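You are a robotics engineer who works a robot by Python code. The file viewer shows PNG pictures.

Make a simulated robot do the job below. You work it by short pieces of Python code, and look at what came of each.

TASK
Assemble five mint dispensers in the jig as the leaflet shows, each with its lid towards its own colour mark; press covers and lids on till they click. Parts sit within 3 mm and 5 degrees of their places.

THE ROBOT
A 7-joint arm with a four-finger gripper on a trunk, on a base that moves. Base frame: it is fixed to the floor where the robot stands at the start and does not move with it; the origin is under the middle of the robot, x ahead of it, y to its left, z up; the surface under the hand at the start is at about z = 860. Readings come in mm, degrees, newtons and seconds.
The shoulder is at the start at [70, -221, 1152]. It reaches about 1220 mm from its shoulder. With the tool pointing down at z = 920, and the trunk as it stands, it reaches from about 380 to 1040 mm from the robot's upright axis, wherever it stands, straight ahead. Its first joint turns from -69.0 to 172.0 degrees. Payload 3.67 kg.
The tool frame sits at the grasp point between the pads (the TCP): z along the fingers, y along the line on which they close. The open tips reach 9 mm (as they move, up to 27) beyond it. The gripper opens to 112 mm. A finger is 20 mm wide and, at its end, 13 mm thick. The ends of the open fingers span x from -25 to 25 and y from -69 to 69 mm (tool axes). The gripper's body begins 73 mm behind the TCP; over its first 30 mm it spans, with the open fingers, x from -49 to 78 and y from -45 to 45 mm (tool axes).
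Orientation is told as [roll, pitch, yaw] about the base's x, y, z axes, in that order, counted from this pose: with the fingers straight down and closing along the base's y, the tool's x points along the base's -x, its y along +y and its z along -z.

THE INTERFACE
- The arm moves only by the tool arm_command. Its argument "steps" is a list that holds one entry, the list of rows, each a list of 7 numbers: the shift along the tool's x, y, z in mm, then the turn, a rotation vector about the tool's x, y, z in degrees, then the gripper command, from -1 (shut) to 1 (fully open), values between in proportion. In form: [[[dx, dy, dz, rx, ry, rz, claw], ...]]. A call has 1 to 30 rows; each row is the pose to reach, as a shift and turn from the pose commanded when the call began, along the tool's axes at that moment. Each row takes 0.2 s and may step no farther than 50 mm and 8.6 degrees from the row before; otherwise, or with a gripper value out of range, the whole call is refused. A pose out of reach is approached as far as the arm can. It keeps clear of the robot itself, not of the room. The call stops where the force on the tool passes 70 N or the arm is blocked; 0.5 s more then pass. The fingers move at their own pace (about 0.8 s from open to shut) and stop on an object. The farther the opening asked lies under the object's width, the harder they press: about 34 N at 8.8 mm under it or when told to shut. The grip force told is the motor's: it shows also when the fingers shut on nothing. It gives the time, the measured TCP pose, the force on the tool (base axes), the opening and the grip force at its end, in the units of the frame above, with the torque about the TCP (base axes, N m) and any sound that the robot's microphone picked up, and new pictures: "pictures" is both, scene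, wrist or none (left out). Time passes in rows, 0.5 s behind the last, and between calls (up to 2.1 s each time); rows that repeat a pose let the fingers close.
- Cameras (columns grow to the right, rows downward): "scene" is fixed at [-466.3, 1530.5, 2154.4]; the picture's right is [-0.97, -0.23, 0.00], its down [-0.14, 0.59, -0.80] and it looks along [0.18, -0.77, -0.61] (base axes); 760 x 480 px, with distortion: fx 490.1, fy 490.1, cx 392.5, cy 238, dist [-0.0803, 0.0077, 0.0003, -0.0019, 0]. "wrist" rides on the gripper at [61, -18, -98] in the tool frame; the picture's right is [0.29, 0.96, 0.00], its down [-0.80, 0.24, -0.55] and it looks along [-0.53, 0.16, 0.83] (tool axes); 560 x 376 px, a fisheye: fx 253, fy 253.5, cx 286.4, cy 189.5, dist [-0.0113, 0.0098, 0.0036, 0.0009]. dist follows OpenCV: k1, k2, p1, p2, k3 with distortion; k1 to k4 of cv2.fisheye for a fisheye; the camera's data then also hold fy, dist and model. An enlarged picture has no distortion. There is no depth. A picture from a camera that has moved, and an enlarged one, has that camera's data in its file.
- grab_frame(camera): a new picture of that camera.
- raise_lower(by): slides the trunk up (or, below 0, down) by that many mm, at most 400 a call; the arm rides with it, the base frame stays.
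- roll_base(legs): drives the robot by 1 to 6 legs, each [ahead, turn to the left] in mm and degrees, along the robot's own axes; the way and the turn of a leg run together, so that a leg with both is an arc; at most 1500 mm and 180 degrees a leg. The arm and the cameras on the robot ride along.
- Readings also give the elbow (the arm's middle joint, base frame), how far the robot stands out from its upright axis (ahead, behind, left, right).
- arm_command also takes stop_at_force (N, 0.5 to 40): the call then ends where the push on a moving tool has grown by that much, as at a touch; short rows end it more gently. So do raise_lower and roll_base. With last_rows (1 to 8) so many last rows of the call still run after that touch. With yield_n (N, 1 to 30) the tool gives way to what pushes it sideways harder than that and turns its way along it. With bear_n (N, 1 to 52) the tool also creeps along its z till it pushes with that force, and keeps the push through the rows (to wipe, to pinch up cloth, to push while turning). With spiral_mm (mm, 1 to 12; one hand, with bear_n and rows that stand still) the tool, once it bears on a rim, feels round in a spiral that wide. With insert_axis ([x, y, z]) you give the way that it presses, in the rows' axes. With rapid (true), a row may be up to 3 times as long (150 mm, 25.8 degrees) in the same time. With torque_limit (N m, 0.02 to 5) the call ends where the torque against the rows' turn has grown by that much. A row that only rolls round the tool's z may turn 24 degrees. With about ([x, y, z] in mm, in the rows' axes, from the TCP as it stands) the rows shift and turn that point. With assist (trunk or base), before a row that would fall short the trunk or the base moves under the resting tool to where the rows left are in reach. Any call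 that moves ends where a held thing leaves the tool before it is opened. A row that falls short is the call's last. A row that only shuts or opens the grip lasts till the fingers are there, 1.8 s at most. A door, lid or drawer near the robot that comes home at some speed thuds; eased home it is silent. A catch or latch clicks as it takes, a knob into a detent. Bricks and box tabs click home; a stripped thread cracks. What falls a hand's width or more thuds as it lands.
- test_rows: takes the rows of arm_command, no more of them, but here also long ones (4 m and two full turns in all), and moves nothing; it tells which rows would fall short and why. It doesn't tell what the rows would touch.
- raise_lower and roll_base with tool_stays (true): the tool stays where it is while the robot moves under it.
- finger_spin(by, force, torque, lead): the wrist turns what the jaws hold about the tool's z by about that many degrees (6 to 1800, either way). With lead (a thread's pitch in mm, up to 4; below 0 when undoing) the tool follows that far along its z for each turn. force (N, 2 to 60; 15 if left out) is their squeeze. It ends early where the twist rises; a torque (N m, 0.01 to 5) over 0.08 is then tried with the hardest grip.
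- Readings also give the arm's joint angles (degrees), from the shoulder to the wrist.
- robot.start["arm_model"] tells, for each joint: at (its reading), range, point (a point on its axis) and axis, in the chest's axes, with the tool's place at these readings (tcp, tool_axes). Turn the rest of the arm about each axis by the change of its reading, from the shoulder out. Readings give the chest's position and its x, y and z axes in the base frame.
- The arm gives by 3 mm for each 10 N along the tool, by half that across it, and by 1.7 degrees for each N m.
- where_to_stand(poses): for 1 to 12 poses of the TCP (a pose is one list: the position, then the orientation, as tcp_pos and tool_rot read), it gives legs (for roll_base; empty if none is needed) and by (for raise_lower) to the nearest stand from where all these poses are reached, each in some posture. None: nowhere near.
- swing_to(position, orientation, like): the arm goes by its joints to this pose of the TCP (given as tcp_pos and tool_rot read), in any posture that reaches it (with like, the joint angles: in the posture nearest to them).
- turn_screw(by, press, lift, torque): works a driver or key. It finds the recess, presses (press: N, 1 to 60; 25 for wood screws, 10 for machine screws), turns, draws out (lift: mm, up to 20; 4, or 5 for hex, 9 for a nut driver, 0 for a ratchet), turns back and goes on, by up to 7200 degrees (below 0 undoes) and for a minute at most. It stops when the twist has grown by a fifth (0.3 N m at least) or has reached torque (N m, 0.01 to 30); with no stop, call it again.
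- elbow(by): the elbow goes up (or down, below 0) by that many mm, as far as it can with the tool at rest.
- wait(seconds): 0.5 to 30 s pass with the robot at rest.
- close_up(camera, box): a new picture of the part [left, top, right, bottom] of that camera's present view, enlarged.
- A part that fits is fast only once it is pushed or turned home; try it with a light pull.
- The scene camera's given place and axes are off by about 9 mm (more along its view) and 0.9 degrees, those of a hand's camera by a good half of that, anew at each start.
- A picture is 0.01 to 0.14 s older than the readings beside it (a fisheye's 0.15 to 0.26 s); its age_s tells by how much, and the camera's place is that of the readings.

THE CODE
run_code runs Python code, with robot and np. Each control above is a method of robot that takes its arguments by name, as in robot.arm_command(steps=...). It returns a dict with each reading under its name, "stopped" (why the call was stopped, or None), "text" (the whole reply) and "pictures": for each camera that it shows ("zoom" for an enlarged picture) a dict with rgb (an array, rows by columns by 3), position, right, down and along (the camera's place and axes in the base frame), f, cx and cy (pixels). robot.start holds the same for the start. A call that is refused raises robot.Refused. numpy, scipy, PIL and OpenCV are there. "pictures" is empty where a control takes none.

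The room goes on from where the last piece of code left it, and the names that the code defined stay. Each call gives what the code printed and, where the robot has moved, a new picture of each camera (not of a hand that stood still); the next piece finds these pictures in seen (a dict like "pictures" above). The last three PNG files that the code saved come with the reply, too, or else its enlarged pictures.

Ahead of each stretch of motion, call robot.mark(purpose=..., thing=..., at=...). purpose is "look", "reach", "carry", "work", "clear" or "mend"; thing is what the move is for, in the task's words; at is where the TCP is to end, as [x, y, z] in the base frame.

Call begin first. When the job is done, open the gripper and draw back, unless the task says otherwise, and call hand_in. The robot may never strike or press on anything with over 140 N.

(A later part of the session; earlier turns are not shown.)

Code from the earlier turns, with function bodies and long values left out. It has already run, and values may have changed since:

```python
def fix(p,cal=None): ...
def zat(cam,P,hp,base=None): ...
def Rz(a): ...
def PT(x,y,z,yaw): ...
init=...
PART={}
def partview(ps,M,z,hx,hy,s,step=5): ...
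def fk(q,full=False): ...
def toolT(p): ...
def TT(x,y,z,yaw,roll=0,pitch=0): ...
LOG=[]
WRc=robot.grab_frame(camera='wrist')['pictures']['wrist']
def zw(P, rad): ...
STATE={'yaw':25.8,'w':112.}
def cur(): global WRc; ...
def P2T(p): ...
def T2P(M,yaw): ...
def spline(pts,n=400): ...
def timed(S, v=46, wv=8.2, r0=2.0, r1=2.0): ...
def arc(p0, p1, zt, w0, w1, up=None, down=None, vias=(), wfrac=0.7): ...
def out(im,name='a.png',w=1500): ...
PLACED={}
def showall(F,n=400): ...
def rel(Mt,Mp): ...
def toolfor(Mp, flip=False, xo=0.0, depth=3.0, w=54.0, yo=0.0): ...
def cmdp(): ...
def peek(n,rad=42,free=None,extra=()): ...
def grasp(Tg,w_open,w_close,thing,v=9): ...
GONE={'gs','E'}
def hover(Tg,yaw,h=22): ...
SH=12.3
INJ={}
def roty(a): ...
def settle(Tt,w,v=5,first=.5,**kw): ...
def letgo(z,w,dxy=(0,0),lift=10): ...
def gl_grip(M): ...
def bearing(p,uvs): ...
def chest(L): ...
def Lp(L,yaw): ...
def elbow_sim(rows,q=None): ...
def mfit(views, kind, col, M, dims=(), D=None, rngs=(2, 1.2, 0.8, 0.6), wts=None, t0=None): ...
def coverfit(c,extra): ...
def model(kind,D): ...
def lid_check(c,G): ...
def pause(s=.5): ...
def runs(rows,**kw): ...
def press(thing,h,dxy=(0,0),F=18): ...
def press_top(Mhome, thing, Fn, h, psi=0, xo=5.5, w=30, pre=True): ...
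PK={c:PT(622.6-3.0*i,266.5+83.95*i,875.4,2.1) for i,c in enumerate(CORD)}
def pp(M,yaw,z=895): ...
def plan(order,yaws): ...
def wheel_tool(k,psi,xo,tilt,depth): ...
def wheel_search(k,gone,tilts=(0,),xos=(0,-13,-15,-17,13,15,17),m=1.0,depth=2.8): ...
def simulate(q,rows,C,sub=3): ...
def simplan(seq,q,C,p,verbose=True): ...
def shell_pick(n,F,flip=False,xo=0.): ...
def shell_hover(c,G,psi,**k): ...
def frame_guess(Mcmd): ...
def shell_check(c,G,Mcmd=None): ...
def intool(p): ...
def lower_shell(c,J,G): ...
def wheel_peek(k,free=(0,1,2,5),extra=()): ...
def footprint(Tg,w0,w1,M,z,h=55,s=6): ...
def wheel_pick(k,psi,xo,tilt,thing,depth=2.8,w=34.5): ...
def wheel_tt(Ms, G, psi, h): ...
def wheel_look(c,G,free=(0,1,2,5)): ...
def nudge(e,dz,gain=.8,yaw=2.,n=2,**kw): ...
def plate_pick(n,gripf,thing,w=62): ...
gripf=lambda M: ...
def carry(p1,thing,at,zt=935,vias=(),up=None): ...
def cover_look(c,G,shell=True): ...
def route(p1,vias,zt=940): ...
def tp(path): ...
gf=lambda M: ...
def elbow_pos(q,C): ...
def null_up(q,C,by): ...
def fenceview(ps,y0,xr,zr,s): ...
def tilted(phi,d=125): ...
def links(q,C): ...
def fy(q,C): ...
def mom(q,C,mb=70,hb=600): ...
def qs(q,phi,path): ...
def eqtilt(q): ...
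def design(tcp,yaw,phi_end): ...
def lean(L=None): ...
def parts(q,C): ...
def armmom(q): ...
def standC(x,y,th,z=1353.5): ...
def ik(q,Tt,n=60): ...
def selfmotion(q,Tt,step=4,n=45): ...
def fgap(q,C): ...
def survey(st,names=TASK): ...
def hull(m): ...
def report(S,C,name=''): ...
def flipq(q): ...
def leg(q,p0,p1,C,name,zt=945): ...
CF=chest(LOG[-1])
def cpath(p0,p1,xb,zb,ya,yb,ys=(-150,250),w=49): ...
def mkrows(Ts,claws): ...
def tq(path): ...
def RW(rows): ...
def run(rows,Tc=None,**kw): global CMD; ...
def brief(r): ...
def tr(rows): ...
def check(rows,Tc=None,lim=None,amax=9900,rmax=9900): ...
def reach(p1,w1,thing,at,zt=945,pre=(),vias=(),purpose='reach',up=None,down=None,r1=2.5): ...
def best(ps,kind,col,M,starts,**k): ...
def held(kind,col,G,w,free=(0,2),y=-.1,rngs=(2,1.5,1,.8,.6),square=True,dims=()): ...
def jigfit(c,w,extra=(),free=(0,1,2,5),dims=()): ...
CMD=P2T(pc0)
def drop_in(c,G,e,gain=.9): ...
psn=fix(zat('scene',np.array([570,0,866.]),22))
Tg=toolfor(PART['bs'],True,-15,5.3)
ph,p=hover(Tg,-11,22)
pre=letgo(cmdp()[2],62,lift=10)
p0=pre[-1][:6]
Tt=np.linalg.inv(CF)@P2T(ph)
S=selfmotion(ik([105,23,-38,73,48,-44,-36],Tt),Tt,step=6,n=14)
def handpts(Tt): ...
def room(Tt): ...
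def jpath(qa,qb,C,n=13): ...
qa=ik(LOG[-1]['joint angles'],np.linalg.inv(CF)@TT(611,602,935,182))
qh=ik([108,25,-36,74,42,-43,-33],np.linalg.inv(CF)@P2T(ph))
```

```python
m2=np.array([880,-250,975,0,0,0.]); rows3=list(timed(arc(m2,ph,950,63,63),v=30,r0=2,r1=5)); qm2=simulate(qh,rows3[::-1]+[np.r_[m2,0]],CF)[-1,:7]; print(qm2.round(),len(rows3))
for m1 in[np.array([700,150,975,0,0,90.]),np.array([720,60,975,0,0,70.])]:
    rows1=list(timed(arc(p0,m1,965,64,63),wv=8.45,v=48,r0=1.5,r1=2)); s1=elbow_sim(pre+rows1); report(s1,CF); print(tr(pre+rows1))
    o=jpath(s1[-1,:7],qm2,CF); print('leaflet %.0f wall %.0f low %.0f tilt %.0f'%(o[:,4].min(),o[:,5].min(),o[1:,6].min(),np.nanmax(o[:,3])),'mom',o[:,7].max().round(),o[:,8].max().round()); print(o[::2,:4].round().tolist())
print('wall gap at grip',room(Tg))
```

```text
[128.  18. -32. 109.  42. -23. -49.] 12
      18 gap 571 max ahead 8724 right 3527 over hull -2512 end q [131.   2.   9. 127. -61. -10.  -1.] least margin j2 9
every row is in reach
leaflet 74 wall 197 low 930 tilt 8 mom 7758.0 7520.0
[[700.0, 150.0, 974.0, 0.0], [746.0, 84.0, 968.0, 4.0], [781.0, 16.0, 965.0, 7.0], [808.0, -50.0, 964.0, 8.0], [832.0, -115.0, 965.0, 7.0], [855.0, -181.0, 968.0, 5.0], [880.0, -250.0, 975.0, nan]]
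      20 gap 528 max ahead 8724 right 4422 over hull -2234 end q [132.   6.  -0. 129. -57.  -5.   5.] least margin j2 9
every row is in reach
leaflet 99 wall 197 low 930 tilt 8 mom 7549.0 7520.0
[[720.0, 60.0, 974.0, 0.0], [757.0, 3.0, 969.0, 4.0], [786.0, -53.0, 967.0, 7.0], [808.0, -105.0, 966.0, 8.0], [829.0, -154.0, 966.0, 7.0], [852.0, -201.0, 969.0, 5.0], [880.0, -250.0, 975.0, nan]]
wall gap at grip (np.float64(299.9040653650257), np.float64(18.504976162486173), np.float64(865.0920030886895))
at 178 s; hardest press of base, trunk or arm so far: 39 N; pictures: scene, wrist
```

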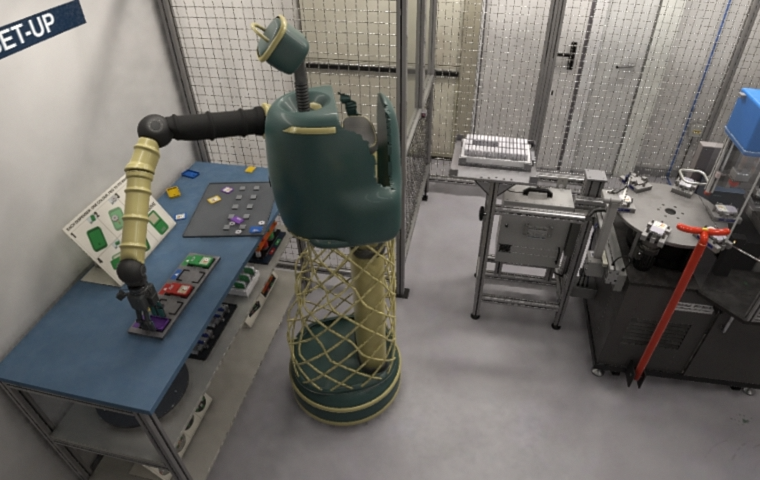

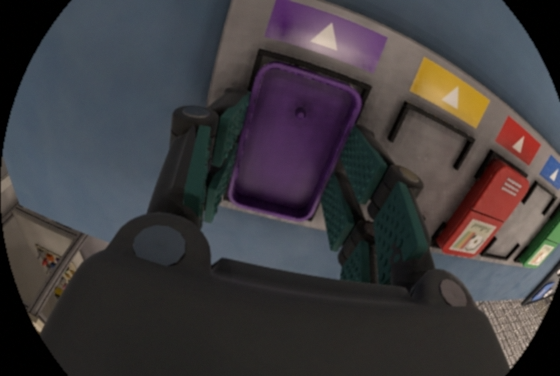

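```python
def swing(p,q,thing,at,purpose='reach'):
    global CMD
    C=chest(LOG[-1]); o=jpath(np.array(LOG[-1]['joint angles']),np.array(q),C); print('swing: leaflet %.0f wall %.0f low %.0f gap %.0f'%(o[:,4].min(),o[:,5].min(),o[1:,6].min(),o[:,9].min()),'mom',o[:,7].max().round(),o[:,8].max().round())
    assert o[:,4].min()>50 and o[:,5].min()>60 and o[:,6].min()>912 and o[:,9].min()>70 and o[:,7:9].max()<9500
    robot.mark(purpose=purpose,thing=thing,at=[float(v) for v in at])
    r=robot.swing_to(position=[float(v) for v in p[:3]],orientation=[float(p[3]),float(p[4]),float((p[5]+180)%360-180)],like=[float(v) for v in q]); brief(r); lean(); assert not r['stopped']
    CMD=P2T(p); STATE['yaw']=p[5]; return r
PLACED['purple']=PK['purple']@INJ['purple']
robot.mark(purpose='clear',thing='purple shell',at=[float(v) for v in p0[:3]]); run(pre)
rows1=list(timed(arc(cmdp(),m1,965,64,63),wv=8.45,v=48,r0=1.5,r1=2)); check(rows1)
robot.mark(purpose='reach',thing='blue shell',at=[float(v) for v in p[:3]]); r=run(rows1); print(r['joint angles'])
r=swing(m2,qm2,'blue shell',p[:3]); STATE['thing']='blue shell'
rows3=list(timed(arc(m2,ph,950,63,63),v=30,r0=2,r1=5)); report(elbow_sim(rows3+[np.r_[p,63]]),CF)
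Tm,pm=cur(); F=peek('bs',55,free=(0,1,5)); rel(PART['bs'],F['M'])
out([zat('scene',PK['purple'][:3,3],25)['rgb'],showall(F,480)[0]],w=1100)
```

```text
t 180.3 [611.1, 602.2, 917.8] [0.0, 0.2, -178.1] F [0.3, 0.8, 0.0] Tq [-0.03, -0.01, -0.01] w 63.6 g 0.1 el 232.1  []
check 17 gap 530 max ahead 8716 right 4416 over hull -2238 end q [132.   6.  -1. 129. -56.  -5.   5.] least margin j2 9
t 184.1 [721.6, 60.7, 973.9] [0.0, -0.4, 70.0] F [-0.1, 0.0, 0.6] Tq [-0.01, -0.01, 0.0] w 63.6 g 0.1 el 13.9  []
[131.7, 6.0, -0.7, 129.2, -55.2, -4.0, 4.0]
swing: leaflet 99 wall 197 low 932 gap 361 mom 7557.0 7520.0
t 188.2 [880.4, -248.5, 975.0] [-0.2, 0.0, 0.0] F [0.8, -0.2, -0.1] Tq [-0.04, 0.01, -0.01] w 63.6 g 0.0 el -99.8  []
lean right 0.03 ahead 0.02 q [127.3, 17.8, -32.6, 109.4, 43.2, -23.3, -50.3]
      14 gap 305 max ahead 8472 right 8974 over hull 1214 end q [106.  25. -35.  73.  44. -42. -34.] least margin j4 35
numpy/_core/fromnumeric.py:3860: RuntimeWarning: Mean of empty slice.
  return _methods._mean(a, axis=axis, dtype=dtype,
numpy/_core/_methods.py:144: RuntimeWarning: invalid value encountered in scalar divide
  ret = ret.dtype.type(ret / rcount)
code30:32: RuntimeWarning: Mean of empty slice.
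  return dict(M=M,D=D,E=Es,n=len(rr),med=float(np.median(np.abs(rr))),inl=float((np.abs(rr)<.3).mean()),kind=kind,ps=ps)
bs pos [1063.93 -364.38  871.7 ] yaw 168.47 tilt 0.0 (n [0. 0. 1.]) n 0 med nan inl nan
part in target frame [0. 0. 0.] rot [0. 0. 0.]
at 188 s; hardest press of base, trunk or arm so far: 39 N; pictures: scene, wrist, a.png
```

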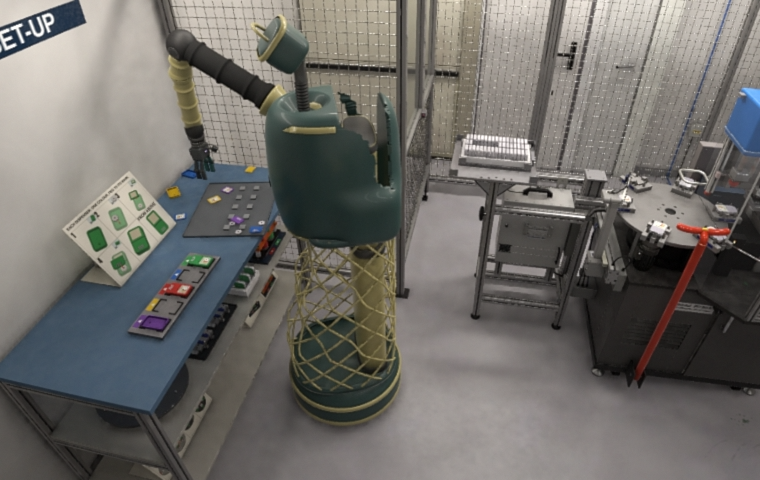

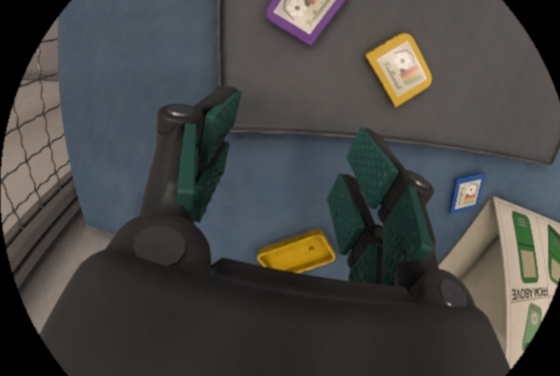

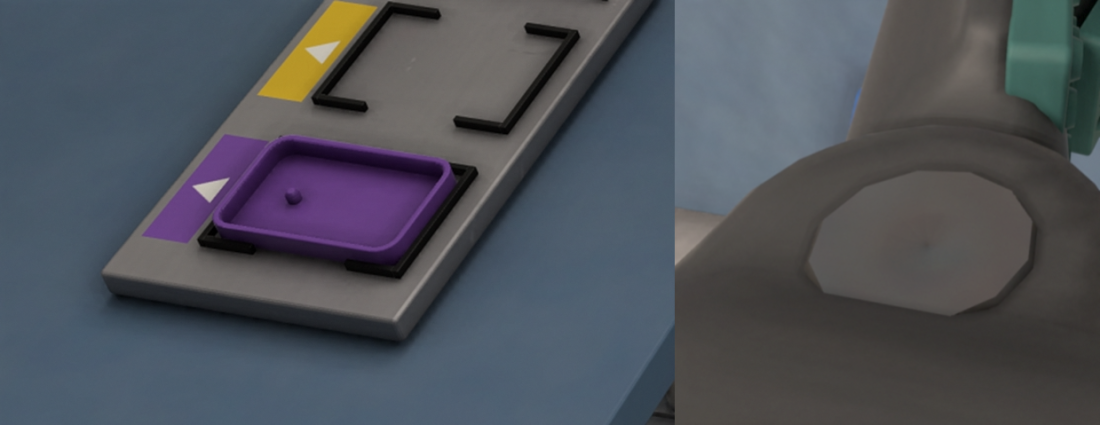

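```python
for n in('pc','yc','bc','ys'):
    F=peek(n,55 if n=='ys' else 40,free=(0,1,5)); rel(PART[n],F['M'])
check(rows3); robot.mark(purpose='reach',thing='blue shell',at=[float(v) for v in p[:3]])
r=runs(rows3); lean(); print(armmom(r['joint angles']).round())
F=peek('bs',55,free=(0,1,2,5)); rel(PART['bs'],F['M'])
out(showall(F,500),w=600)
```

```text
pc pos [ 793.24 -263.74  869.  ] yaw 73.75 tilt 0.0 (n [0. 0. 1.]) n 145 med 0.22 inl 0.72
part in target frame [1.41 0.04 0.  ] rot [0.   0.   0.01]
yc pos [ 813.24 -170.51  869.  ] yaw -35.48 tilt 0.0 (n [0. 0. 1.]) n 152 med 0.09 inl 0.94
part in target frame [-0.89  1.21  0.  ] rot [0.  0.  0.4]
bc pos [901.27 -13.58 866.  ] yaw -60.31 tilt 0.0 (n [0. 0. 1.]) n 200 med 0.10 inl 0.76
part in target frame [1.43 0.74 0.  ] rot [ 0.    0.   -0.04]
ys pos [1051.34 -186.6   871.7 ] yaw 134.92 tilt 0.0 (n [0. 0. 1.]) n 80 med 0.06 inl 0.64
part in target frame [ 0.6  -1.08  0.  ] rot [0.  0.  0.2]
check 13 gap 306 max ahead 8458 right 8939 over hull 1182 end q [108.  24. -37.  74.  43. -43. -33.] least margin j4 35
t 191.0 [1049.4, -361.8, 913.6] [0.1, 0.2, -11.4] F [0.0, -0.6, -0.9] Tq [-0.05, 0.01, -0.01] w 63.6 g 0.0 el -134.3  []
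t 191.5 [1049.3, -362.0, 913.6] [0.1, 0.2, -11.4] F [-1.1, -0.6, -0.5] Tq [0.0, -0.02, 0.02] w 63.6 g 0.0 el -134.3  ['mean force: [-0.32, 0.09, 0.47]']
   meas-cmd [-0.17 -0.16 -0.38  0.14  0.12  0.12]
lean right 0.05 ahead 0.02 q [107.4, 24.3, -36.8, 74.1, 43.9, -43.2, -33.9]
[8462. 8946.]
bs pos [1064.36 -364.93  871.86] yaw 168.61 tilt 0.0 (n [0. 0. 1.]) n 144 med 0.06 inl 0.93
part in target frame [-0.53  0.45  0.16] rot [0.   0.   0.14]
at 192 s; hardest press of base, trunk or arm so far: 39 N; pictures: scene, wrist, a.png
```

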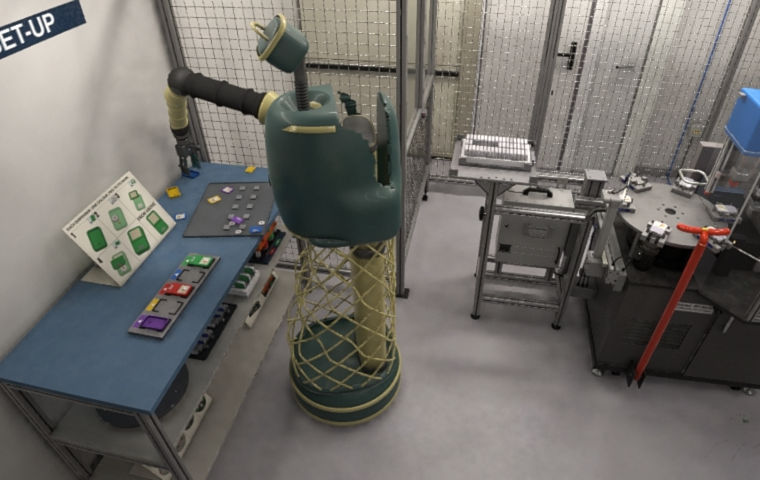

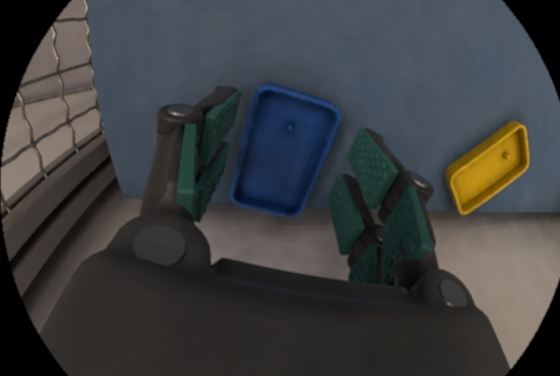

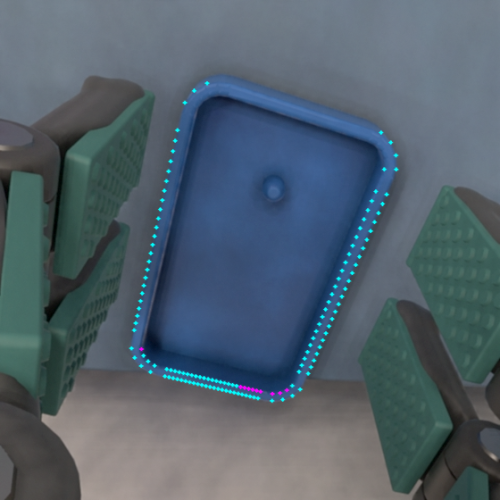

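```python
def shell_pick(n,F,flip=False,xo=0.,depth=4.9):
    c=init[n][1]; PART[n]=F['M']; Tg=toolfor(PART[n],flip=flip,xo=xo,depth=depth,w=54)
    r=grasp(Tg,63,49,c+' shell'); G0=np.linalg.inv(Tg)@PART[n]; r=pause(); print('planned',G0[:3,3].round(2))
    H=held('shell',c,G0,54.5,free=(0,1,2,5)); assert 53<r['grip_width']<56 and H['inl']>.6; GONE.add(n); return H
H=shell_pick('bs',F,flip=True,xo=-14); Gs=H['G']
p1=T2P(PK['blue']@PT(0,0,SH+10,0)@np.linalg.inv(Gs),182); print(p1.round(1))
vias=[np.r_[930,-230,945,0,0,25,49],np.r_[790,-20,945,0,0,85,49],np.r_[680,230,945,0,0,155,49]]
rows=list(timed(arc(cmdp(),p1,940,49,49,vias=vias),wv=8.45,v=48,r0=3,r1=2.2)); print(len(rows),tr(rows)); report(elbow_sim(rows),CF); print(np.array([room(P2T(x)) for x in rows]).min(0))
out(showall(H,220),w=1320)
```

```text
move [  1.57  -0.62 -21.07   0.     0.     0.14] 6
t 193.4 [1050.9, -362.3, 890.0] [0.1, 0.3, -11.4] F [0.4, -0.8, 0.3] Tq [-0.02, 0.0, -0.01] w 54.5 g 16.9 el -138.8  ['mean force: [-0.09, 0.22, -0.1]']
t 193.9 [1050.9, -362.3, 890.1] [0.1, 0.3, -11.4] F [0.1, -0.4, 0.1] Tq [0.0, 0.04, 0.01] w 54.5 g 17.3 el -138.8  ['mean force: [0.2, -0.16, -0.06]']
   meas-cmd [-0.2  -0.93 -1.94  0.17  0.16 -0.07]
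planned [-14.     0.    20.79]
   scores [225, 225, 129, 224, 225, 131, 225, 225, 150]
held: pos [-14.31  -0.14  19.69] x-axis [1.    0.006 0.   ] normal [ 0.  0. -1.] n 242 med 0.06 inl 0.93 
[634.8 351.5 917.2   0.    0.  182.4]
27 every row is in reach
      28 gap 305 max ahead 8489 right 8990 over hull 1239 end q [ 125.  -22.   17.  112.  -12.  -10. -119.] least margin j2 1
[ 61.84539885  17.66351712 873.67544745]
at 194 s; hardest press of base, trunk or arm so far: 39 N; pictures: scene, wrist, a.png
```

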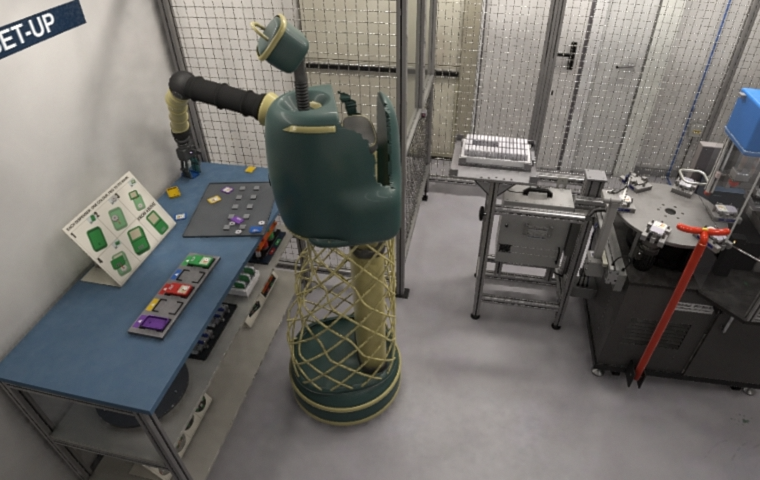

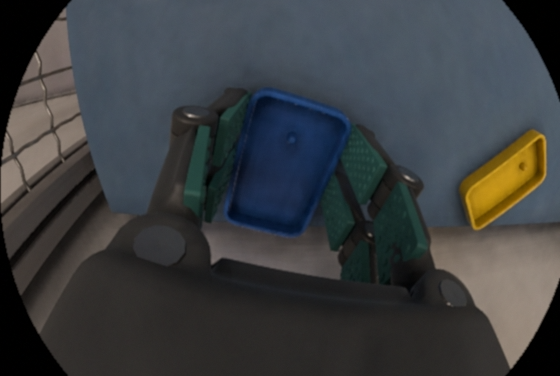

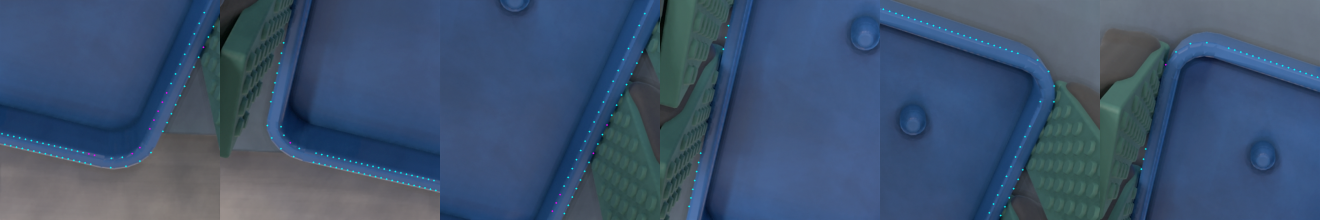

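```python
rows=list(timed(arc(cmdp(),p1,940,49,49,vias=vias),wv=8.45,v=48,r0=4,r1=2.2)); print(len(rows)); check(rows)
robot.mark(purpose='carry',thing='blue shell',at=[float(v) for v in p1[:3]-[0,0,10]]); r=runs(rows); lean()
H=held('shell','blue',Gs,54.5,free=(0,1,2,5)); Gs=H['G']
for c in('green','red'): PLACED[c]=frame_guess(PK[c])@INJ[c]
J,e=shell_check('blue',Gs)
out(showall(J,300),w=1500)
```

```text
27
check 28 gap 304 max ahead 8489 right 8990 over hull 1239 end q [ 125.  -22.   17.  112.  -12.  -10. -119.] least margin j2 1
t 201.2 [633.9, 350.4, 915.9] [0.0, -0.2, -177.7] F [-0.1, -0.4, -1.1] Tq [0.04, 0.03, 0.03] w 54.5 g 17.4 el 159.6  []
t 201.7 [634.8, 349.8, 916.9] [0.0, -0.2, -177.7] F [-0.4, -0.2, 0.2] Tq [0.01, 0.03, 0.01] w 54.5 g 16.5 el 160.8  ['mean force: [0.33, -0.05, 0.25]']
   meas-cmd [-0.97 -1.16  0.24  0.05 -0.39 -0.05]
lean right 0.02 ahead 0.01 q [119.1, -7.0, 27.5, 112.7, -68.3, -22.1, -71.7]
   scores [215, 215, 218, 215, 215, 181, 214, 215, 218]
held: pos [-14.77  -0.05  19.99] x-axis [1.     0.0042 0.    ] normal [ 0.  0. -1.] n 250 med 0.05 inl 0.87 
   scores [341, 341, 183, 218, 352, 341]
jig blue pos [620.2  349.4  875.57] yaw 2.04 tilt 0.0 (n [0. 0. 1.]) n 365 med 0.07 inl 0.96
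part in target frame [-1.26  0.42  9.67] rot [-0.05  0.39  0.03]
  pocket in cmd frame [621.18 350.56 875.33]
at 202 s; hardest press of base, trunk or arm so far: 39 N; pictures: scene, wrist, a.png
```

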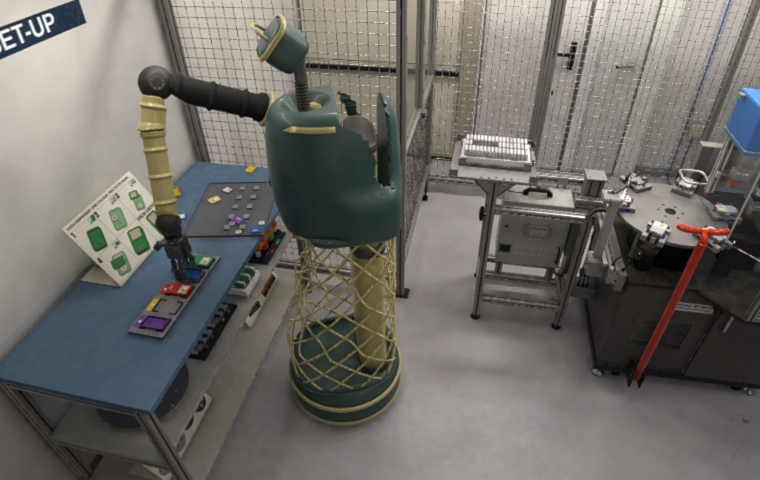

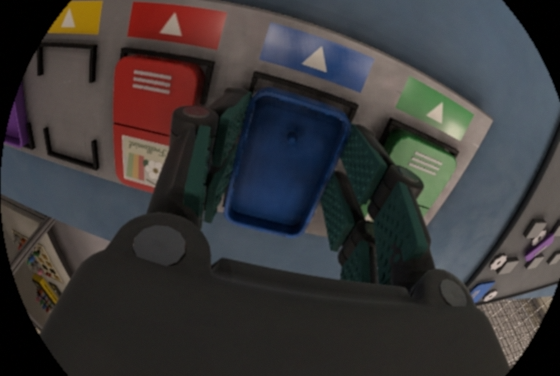

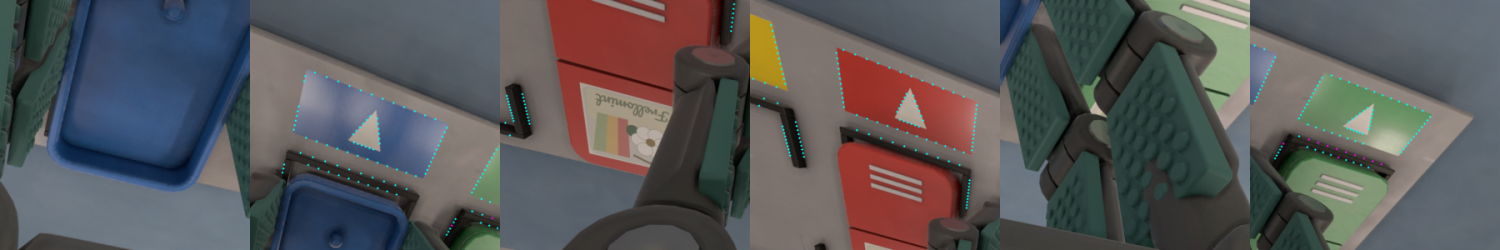

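```python
Gs[:3,3]=[-14.55,-.08,19.85]; e[0]+=.22
PK['blue'][:3,3]=[620.9,350.7,875.2]
p0=cmdp(); p=p0.copy(); p[:3]+=Rz(2)@[-.8*e[0],-.8*e[1],0]
r=runs([np.r_[p[:2],p0[2]-3.7*g_,p[3:],49] for g_ in(.5,1)])
J,e=shell_check('blue',Gs)
out([zw((toolT(WRc)@Gs@[40,y,-8,1])[:3],18)['rgb'] for y in(18,-18)],w=800)
```

```text
t 202.4 [636.7, 352.2, 913.2] [0.0, -0.2, -177.7] F [0.4, -0.7, -0.1] Tq [-0.02, 0.02, 0.02] w 54.5 g 17.4 el 160.6  []
t 202.9 [636.7, 352.1, 913.3] [0.0, -0.2, -177.7] F [0.0, 0.0, -0.7] Tq [-0.01, -0.03, -0.02] w 54.5 g 17.3 el 159.7  ['mean force: [-0.15, 0.28, -0.23]']
   meas-cmd [-0.62  0.16  1.78  0.07 -0.32 -0.1 ]
   scores [333, 223, 333, 214, 333, 333]
jig blue pos [619.63 350.4  876.17] yaw 2.06 tilt 0.0 (n [0. 0. 1.]) n 345 med 0.07 inl 0.97
part in target frame [0.77 0.4  7.03] rot [-0.07  0.32 -0.02]
  pocket in cmd frame [620.24 350.25 874.4 ]
at 203 s; hardest press of base, trunk or arm so far: 39 N; pictures: scene, wrist, a.png
```

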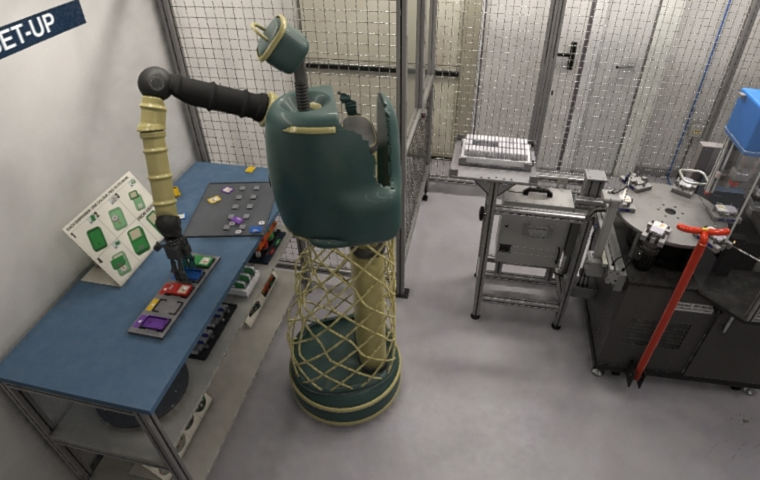

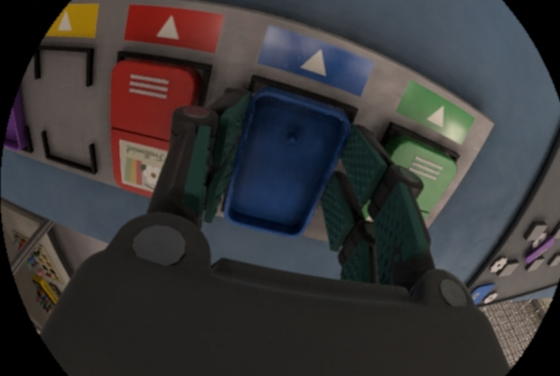

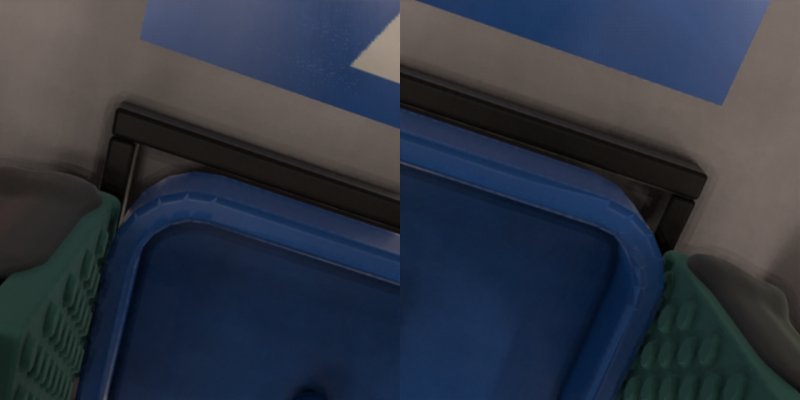

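```python
r,J,e=drop_in('blue',Gs,e,gain=.8)
out([zw((toolT(WRc)@Gs@[40,y,-8,1])[:3],18)['rgb'] for y in(18,-18)],w=800)
```

```text
t 204.7 [635.8, 350.8, 907.0] [0.0, -0.1, -177.7] F [-0.1, -0.5, 0.7] Tq [-0.02, 0.01, 0.01] w 54.3 g 17.2 el 162.1 stopped in row 5: the force on the tool changed by as much a []
t 205.2 [635.8, 350.8, 907.0] [0.0, -0.1, -177.7] F [0.0, 0.1, 0.6] Tq [-0.02, -0.03, 0.03] w 54.3 g 17.2 el 162.4  ['mean force: [0.0, -0.4, 0.5]']
   meas-cmd [-0.26 -0.66  0.45  0.15 -0.22 -0.17]
   scores [336, 222, 336, 214, 338, 336]
jig blue pos [619.86 348.88 874.88] yaw 1.95 tilt 0.0 (n [0. 0. 1.]) n 357 med 0.06 inl 0.95
part in target frame [0.33 0.77 0.51] rot [-0.16  0.22  0.01]
  pocket in cmd frame [620.12 349.54 874.43]
at 205 s; hardest press of base, trunk or arm so far: 39 N; pictures: scene, wrist, a.png
```

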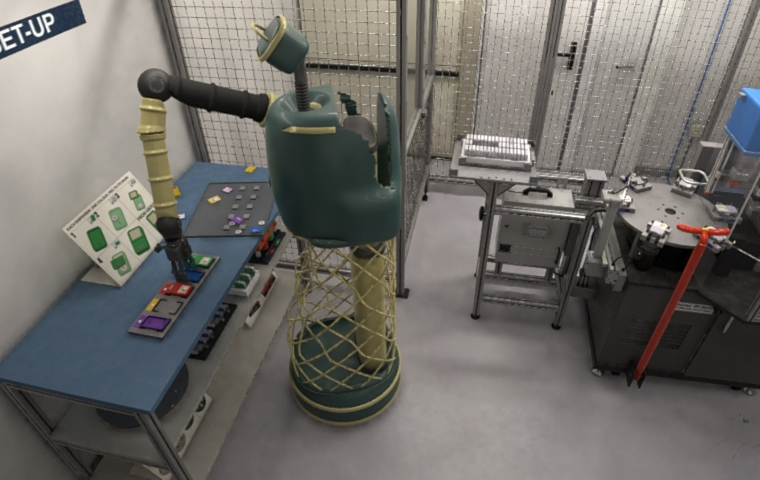

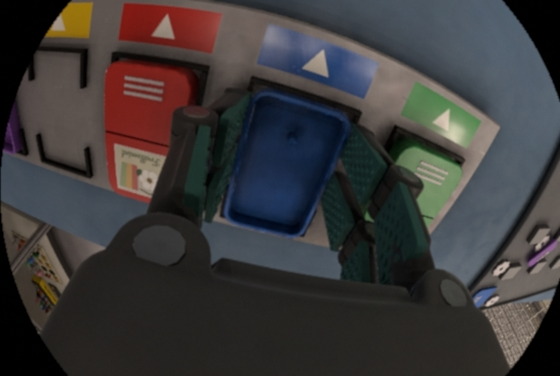

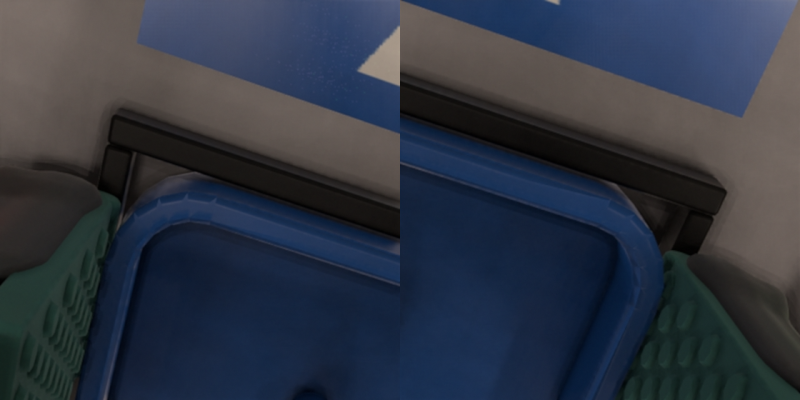

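```python
INJ['blue']=PT(.33,.6,SH,0); PK['blue'][:3,3]=[620.4,350.1,874.7]; PLACED['blue']=PK['blue']@INJ['blue']
def handpts(Tt):
    P=np.array([[x,y,z] for x in(-50,50) for y in(-47,47) for z in(-73,-150)]+[[88,y,-100] for y in(-40,10)]+[[x,y,z] for x in(-28,28) for y in(-58,58) for z in(-30,)]+[[x,y,27] for x in(-26,26) for y in(-45,45)]); return P@Tt[:3,:3].T+Tt[:3,3]
def flow(p0,p1,pts,w0,w1,ya=0.,yb=1.,**k):
    # a path through pts (xyz), the turn spread evenly between the fractions ya and yb of its length
    P=[np.r_[p0,w0]]+[np.r_[q,p0[3:],w0] for q in pts]+[np.r_[p1[:3],p0[3:],w0]]; S=spline(P); s=np.r_[0,np.cumsum(np.linalg.norm(np.diff(S[:,:3],axis=0),axis=1))]; f=np.clip((s/s[-1]-ya)/(yb-ya),0,1)
    S[:,3:6]=p0[3:]+f[:,None]*(p1[3:]-p0[3:]); S[:,6]=w0+(w1-w0)*np.clip(s/s[-1]/.7,0,1); return list(timed(S,**dict(dict(wv=8.5,v=48,r0=1.5,r1=2.5),**k)))
Tg=toolfor(PART['ys'],True,-14,4.9); ph,p=hover(Tg,-45,22); print(ph.round(1),np.round(room(Tg)))
pre=letgo(cmdp()[2],61,lift=16); p0=pre[-1][:6]
rows=flow(p0,ph,[(645,335,950),(730,130,960),(830,-70,960),(985,-165,945)],63,63,.01,.99); print(len(rows)); print(np.array(rows)[:,[0,1,2,5]].round()[::2].tolist())
print(np.array([room(P2T(x)) for x in rows]).min(0)); report(elbow_sim(pre+rows+[np.r_[p,63]]),CF); print(tr(rows))
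```

```text
[1041.1 -177.8  914.5    0.     0.   -45.3] [138.  18. 865.]
29
[[639.0, 343.0, 931.0, 181.0], [659.0, 299.0, 948.0, 164.0], [680.0, 252.0, 954.0, 147.0], [700.0, 204.0, 956.0, 130.0], [720.0, 156.0, 958.0, 113.0], [742.0, 109.0, 959.0, 96.0], [764.0, 62.0, 960.0, 79.0], [787.0, 16.0, 960.0, 62.0], [814.0, -28.0, 959.0, 45.0], [847.0, -68.0, 957.0, 28.0], [886.0, -103.0, 955.0, 11.0], [929.0, -130.0, 950.0, -6.0], [974.0, -154.0, 941.0, -23.0], [1020.0, -172.0, 925.0, -40.0], [1041.0, -178.0, 914.0, -45.0]]
[ 80.3801601   17.77642456 887.49200309]
      34 gap 369 max ahead 8814 right 7816 over hull 965 end q [113.  24. -16.  82.  11. -30.  32.] least margin j2 15
every row is in reach
at 205 s; hardest press of base, trunk or arm so far: 39 N; pictures: scene, wrist
```

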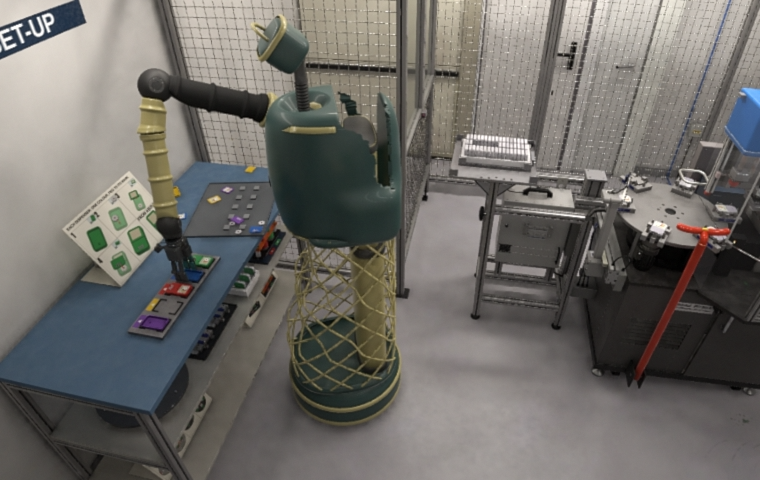

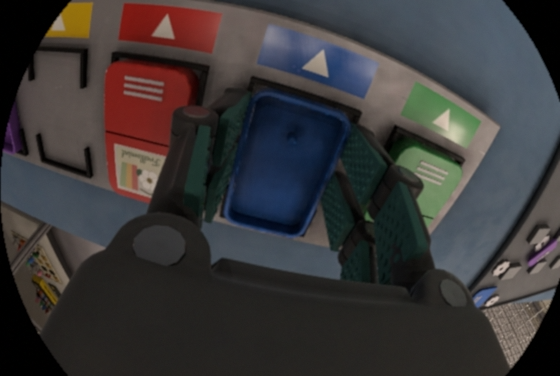

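```python
def hull(m): return max(m[0]-(9771-.267*(m[1]-4047)),(m[1]-(10137-.662*(m[0]-6664)))*.83)
def check(rows,Tc=None,lim=None,amax=9900,rmax=9900):
    t=robot.test_rows(steps=[RW(rows)])['text']
    if 'every row' not in t: raise RuntimeError(t)
    g,m=report(elbow_sim(rows),chest(LOG[-1]),'check'); rm=np.array([room(P2T(x)) for x in rows]).min(0); print('   leaflet %.0f wall %.0f low %.0f'%tuple(rm))
    if g<70 or m[:,0].max()>amax or m[:,1].max()>rmax or max(hull(x) for x in m)>400: raise RuntimeError('fence or tipping margin')
    if rm[0]<8 or rm[1]<12: raise RuntimeError('room')
def go(rows,purpose,thing,at,pre=()):
    if len(pre): robot.mark(purpose='clear',thing=STATE['thing'],at=[float(v) for v in pre[-1][:3]]); run(pre)
    check(rows); robot.mark(purpose=purpose,thing=thing,at=[float(v) for v in at[:3]]); STATE['thing']=thing; return runs(rows)
r=go(rows,'reach','yellow shell',p,pre); lean(); print(armmom(r['joint angles']).round())
F=peek('ys',55,free=(0,1,2,5)); rel(PART['ys'],F['M'])
out([showall(F,480)[0],zat('scene',PK['blue'][:3,3],25)['rgb'],zat('scene',np.array([1060,-180,950.]),30)['rgb']],w=1600)
```

```text
t 207.0 [635.5, 350.2, 923.2] [0.0, -0.1, -177.7] F [-0.3, -0.1, 0.1] Tq [-0.01, 0.0, 0.0] w 62.6 g 0.1 el 155.5  []
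check 30 gap 369 max ahead 8774 right 7785 over hull 2 end q [116.  23. -17.  83.  10. -31.  32.] least margin j2 16
   leaflet 80 wall 18 low 887
t 213.2 [1041.5, -177.3, 912.7] [-0.1, 0.1, -45.3] F [-0.1, -0.5, -0.7] Tq [0.03, -0.03, 0.0] w 62.6 g 0.0 el -120.8  []
t 213.7 [1041.8, -177.4, 912.3] [-0.1, 0.0, -45.2] F [-0.6, -0.4, -0.1] Tq [0.02, 0.01, 0.01] w 62.6 g 0.1 el -120.8  ['mean force: [0.1, -0.33, 0.17]']
   meas-cmd [ 0.51  0.47 -2.96  0.01 -0.12  0.05]
lean right 0.04 ahead 0.03 q [115.4, 23.2, -16.8, 83.1, 11.2, -30.7, 31.7]
[8786. 7768.]
ys pos [1052.26 -187.57  870.84] yaw 134.58 tilt 0.0 (n [0. 0. 1.]) n 144 med 0.08 inl 0.78
part in target frame [-0.74 -1.06 -0.86] rot [ 0.    0.   -0.15]
at 214 s; hardest press of base, trunk or arm so far: 39 N; pictures: scene, wrist, a.png
```

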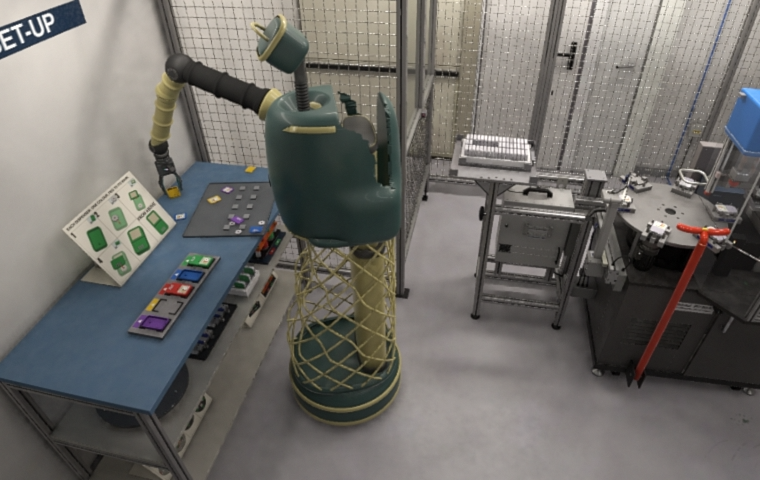

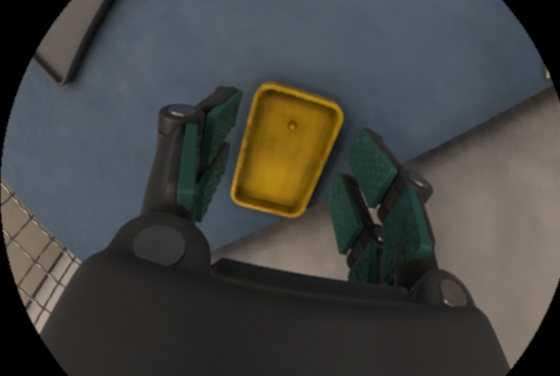

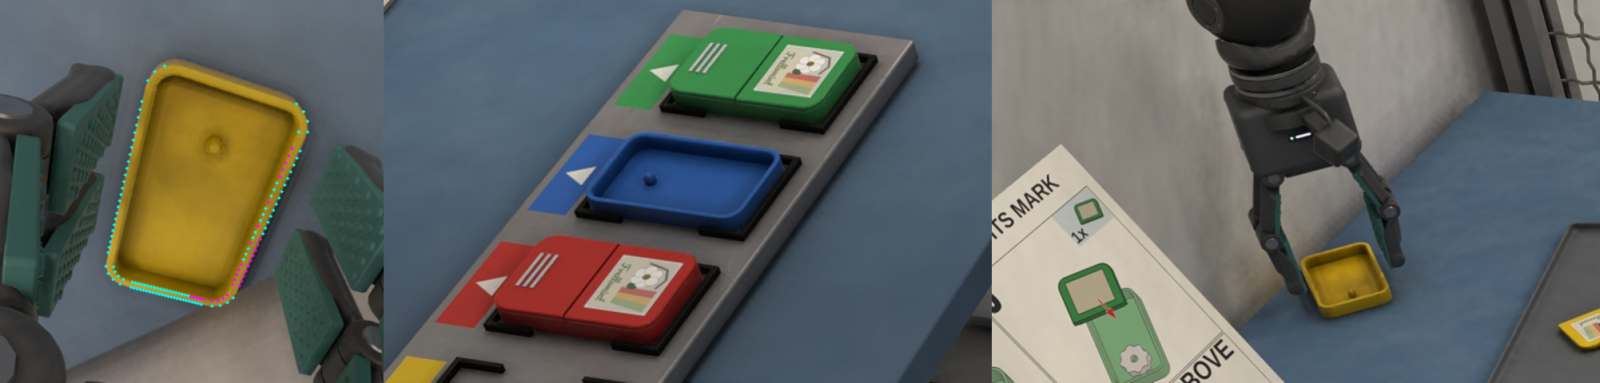

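```python
H=shell_pick('ys',F,flip=True,xo=-14,depth=5.2); Gs=H['G']
p1=T2P(PK['yellow']@PT(0,0,SH+18,0)@np.linalg.inv(Gs),182); print(p1.round(1))
c0=cmdp(); rows=flow(c0,p1,[c0[:3]+[-4,1,22],(960,-150,950),(830,-60,955),(725,150,955),(650,450,950),p1[:3]+[1,-4,14]],49,49,.015,.975,r0=2,r1=1.6); print(len(rows)); print(np.array(rows)[:,[0,1,2,5]].round()[[0,1,2,3,4,10,20,-4,-3,-2,-1]].tolist())
print(np.array([room(P2T(x)) for x in rows]).min(0)); report(elbow_sim(rows),CF); print(tr(rows[:30]))
out(showall(H,220),w=1320)
```

```text
move [  0.79  -0.22 -20.19   0.     0.    -0.15] 6
t 215.3 [1042.1, -177.3, 894.5] [-0.1, 0.1, -45.3] F [0.5, -0.6, 0.4] Tq [0.02, -0.01, 0.01] w 54.5 g 16.8 el -118.7  ['mean force: [-0.01, -0.48, -0.07]']
t 215.8 [1042.0, -177.3, 894.5] [-0.1, 0.1, -45.3] F [0.5, 0.3, 0.4] Tq [0.02, 0.01, 0.0] w 54.5 g 16.6 el -118.7  ['mean force: [-0.15, 0.0, -0.04]']
   meas-cmd [ 0.54  1.26 -0.44  0.    0.04  0.08]
planned [-14.     0.    20.49]
   scores [230, 150, 232, 232, 228, 232, 229, 159, 230]
held: pos [-13.81  -0.19  21.69] x-axis [1.     0.0024 0.    ] normal [ 0.  0. -1.] n 251 med 0.08 inl 0.92 
[628.3 519.3 927.2   0.    0.  182.2]
30
[[1038.0, -177.0, 905.0, -45.0], [1021.0, -171.0, 921.0, -39.0], [995.0, -162.0, 935.0, -31.0], [969.0, -150.0, 943.0, -23.0], [942.0, -135.0, 948.0, -15.0], [809.0, -11.0, 955.0, 35.0], [694.0, 273.0, 953.0, 118.0], [648.0, 452.0, 948.0, 167.0], [640.0, 481.0, 946.0, 176.0], [631.0, 510.0, 938.0, 182.0], [628.0, 519.0, 927.0, 182.0]]
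[ 74.0726076   21.17947242 878.03303663]
      31 gap 374 max ahead 8833 right 7782 over hull 59 end q [112. -12.  39.  93. -58. -38. -80.] least margin j2 11
every row is in reach
at 216 s; hardest press of base, trunk or arm so far: 39 N; pictures: scene, wrist, a.png
```

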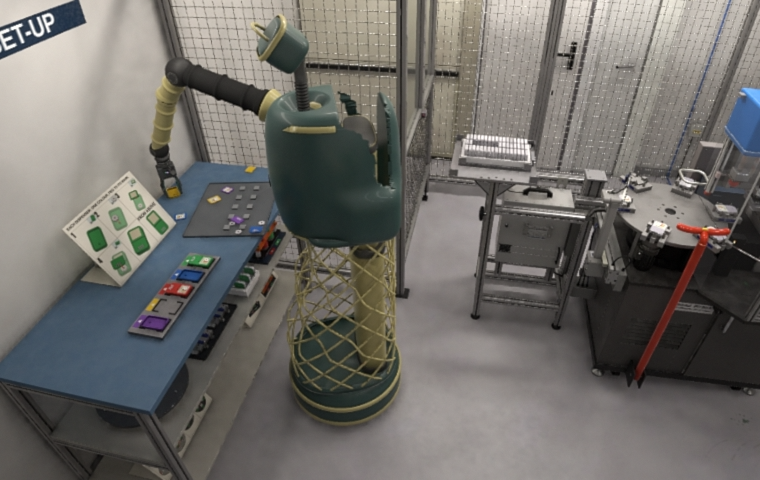

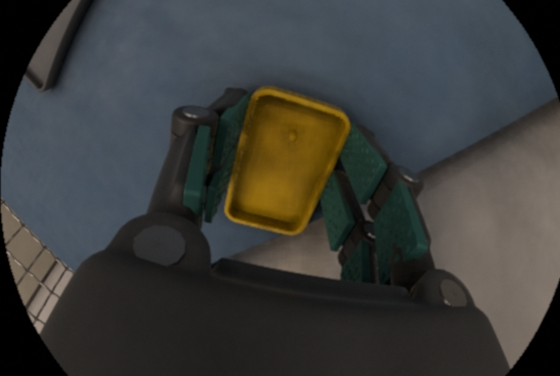

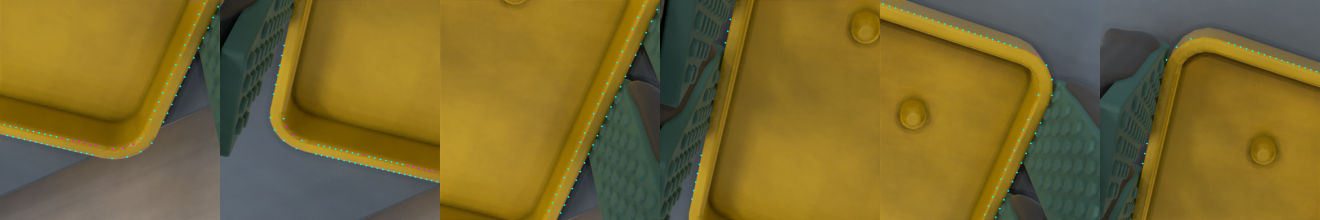

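```python
r=go(rows,'carry','yellow shell',p1[:3]-[0,0,18]); lean()
H=held('shell','yellow',Gs,54.5,free=(0,1,2,5)); Gs2=H['G']
for c in('green','red','blue','purple'): PLACED[c]=frame_guess(PK[c])@INJ[c]
J,e=shell_check('yellow',Gs2)
out(showall(J,300),w=1500)
```

```text
check 31 gap 371 max ahead 8833 right 7782 over hull 59 end q [112. -12.  39.  93. -58. -38. -80.] least margin j2 11
   leaflet 74 wall 21 low 878
t 222.3 [626.7, 519.8, 928.5] [-0.3, 0.1, -177.9] F [-0.6, -0.5, 0.0] Tq [0.02, -0.02, -0.02] w 54.5 g 16.5 el 215.4  []
t 222.8 [627.3, 520.8, 927.6] [-0.2, 0.1, -177.8] F [0.1, 0.2, 0.1] Tq [0.02, -0.02, 0.0] w 54.5 g 16.7 el 212.8  ['mean force: [-0.1, 0.32, -0.14]']
   meas-cmd [-0.73  2.74  0.16 -0.14 -0.09  0.02]
lean right 0.01 ahead 0.01 q [111.8, -12.2, 38.7, 92.8, -58.2, -37.6, -79.7]
   scores [211, 214, 211, 211, 211, 158, 211, 213, 211]
held: pos [-14.55  -0.    22.45] x-axis [1.     0.0042 0.    ] normal [ 0.  0. -1.] n 242 med 0.06 inl 0.88 
   scores [297, 209, 299, 184, 162, 297]
jig yellow pos [614.02 518.71 874.98] yaw 2.08 tilt 0.0 (n [0. 0. 1.]) n 324 med 0.12 inl 0.92
part in target frame [-0.93  2.85 17.64] rot [ 0.14  0.1  -0.14]
  pocket in cmd frame [614.75 515.97 874.82]
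at 223 s; hardest press of base, trunk or arm so far: 39 N; pictures: scene, wrist, a.png
```

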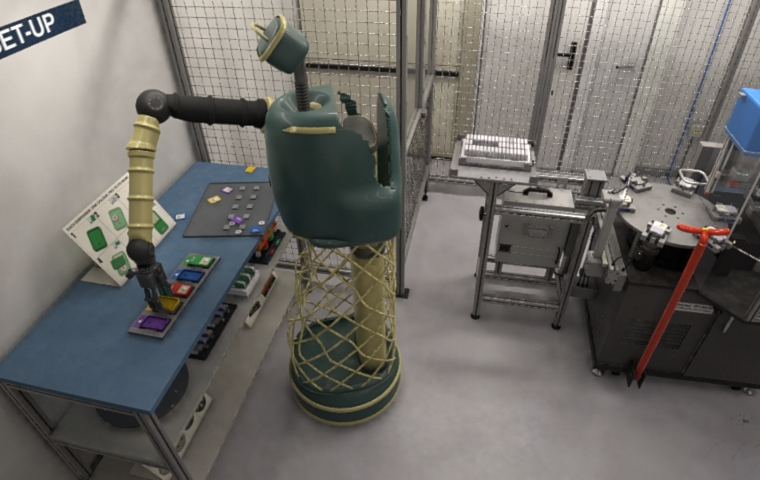

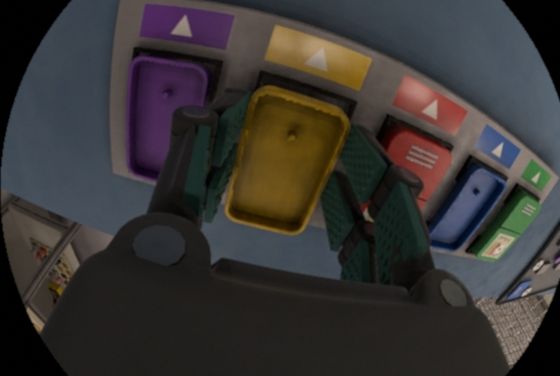

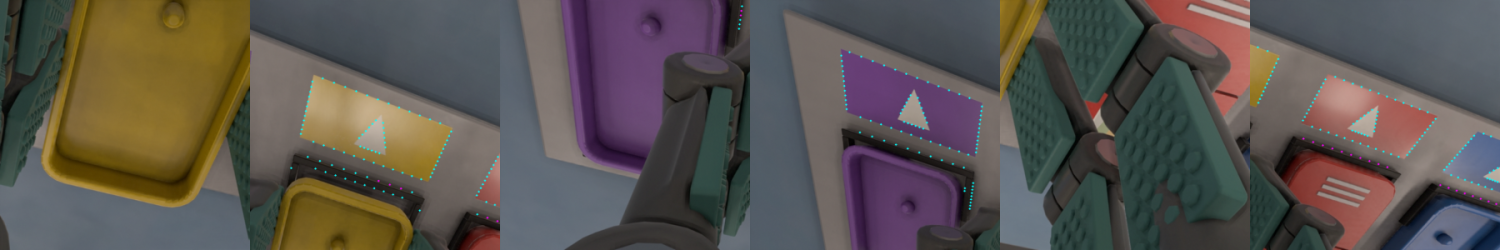

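```python
Gs=Gs2.copy(); Gs[:3,3]=[-14.3,-.08,22.15]
PK['yellow'][:3,3]=[614.6,517.5,874.7]
p0=cmdp(); p=T2P(PK['yellow']@PT(0,0,SH+6.4,0)@np.linalg.inv(Gs),182); print((p-p0).round(2))
r=runs([np.r_[p0[:2]*(1-f)+p[:2]*f,p0[2]*(1-g_)+p[2]*g_,p[3:],49] for f,g_ in[(.6,.3),(1,.75),(1,1)]])
J,e=shell_check('yellow',Gs)
out([zw((toolT(WRc)@Gs@[40,y,-8,1])[:3],18)['rgb'] for y in(18,-18)],w=800)
```

```text
[  0.59  -1.3  -11.64   0.     0.     0.11]
t 223.6 [628.0, 519.0, 916.5] [-0.2, 0.1, -177.9] F [0.7, -0.7, 0.0] Tq [-0.01, -0.03, -0.01] w 54.5 g 16.5 el 212.4  []
t 224.1 [627.9, 518.9, 916.7] [-0.2, 0.1, -177.8] F [0.3, 0.8, 0.1] Tq [0.01, -0.02, 0.02] w 54.5 g 17.3 el 212.4  ['mean force: [0.08, -0.07, -0.52]']
   meas-cmd [-1.76  0.64  1.63 -0.16 -0.12 -0.07]
   scores [313, 313, 313, 141, 313, 313]
jig yellow pos [613.51 517.73 875.79] yaw 2.13 tilt 0.0 (n [0. 0. 1.]) n 338 med 0.12 inl 0.93
part in target frame [-0.7   0.51  6.98] rot [ 0.15  0.12 -0.17]
  pocket in cmd frame [615.27 517.09 874.16]
at 224 s; hardest press of base, trunk or arm so far: 39 N; pictures: scene, wrist, a.png
```

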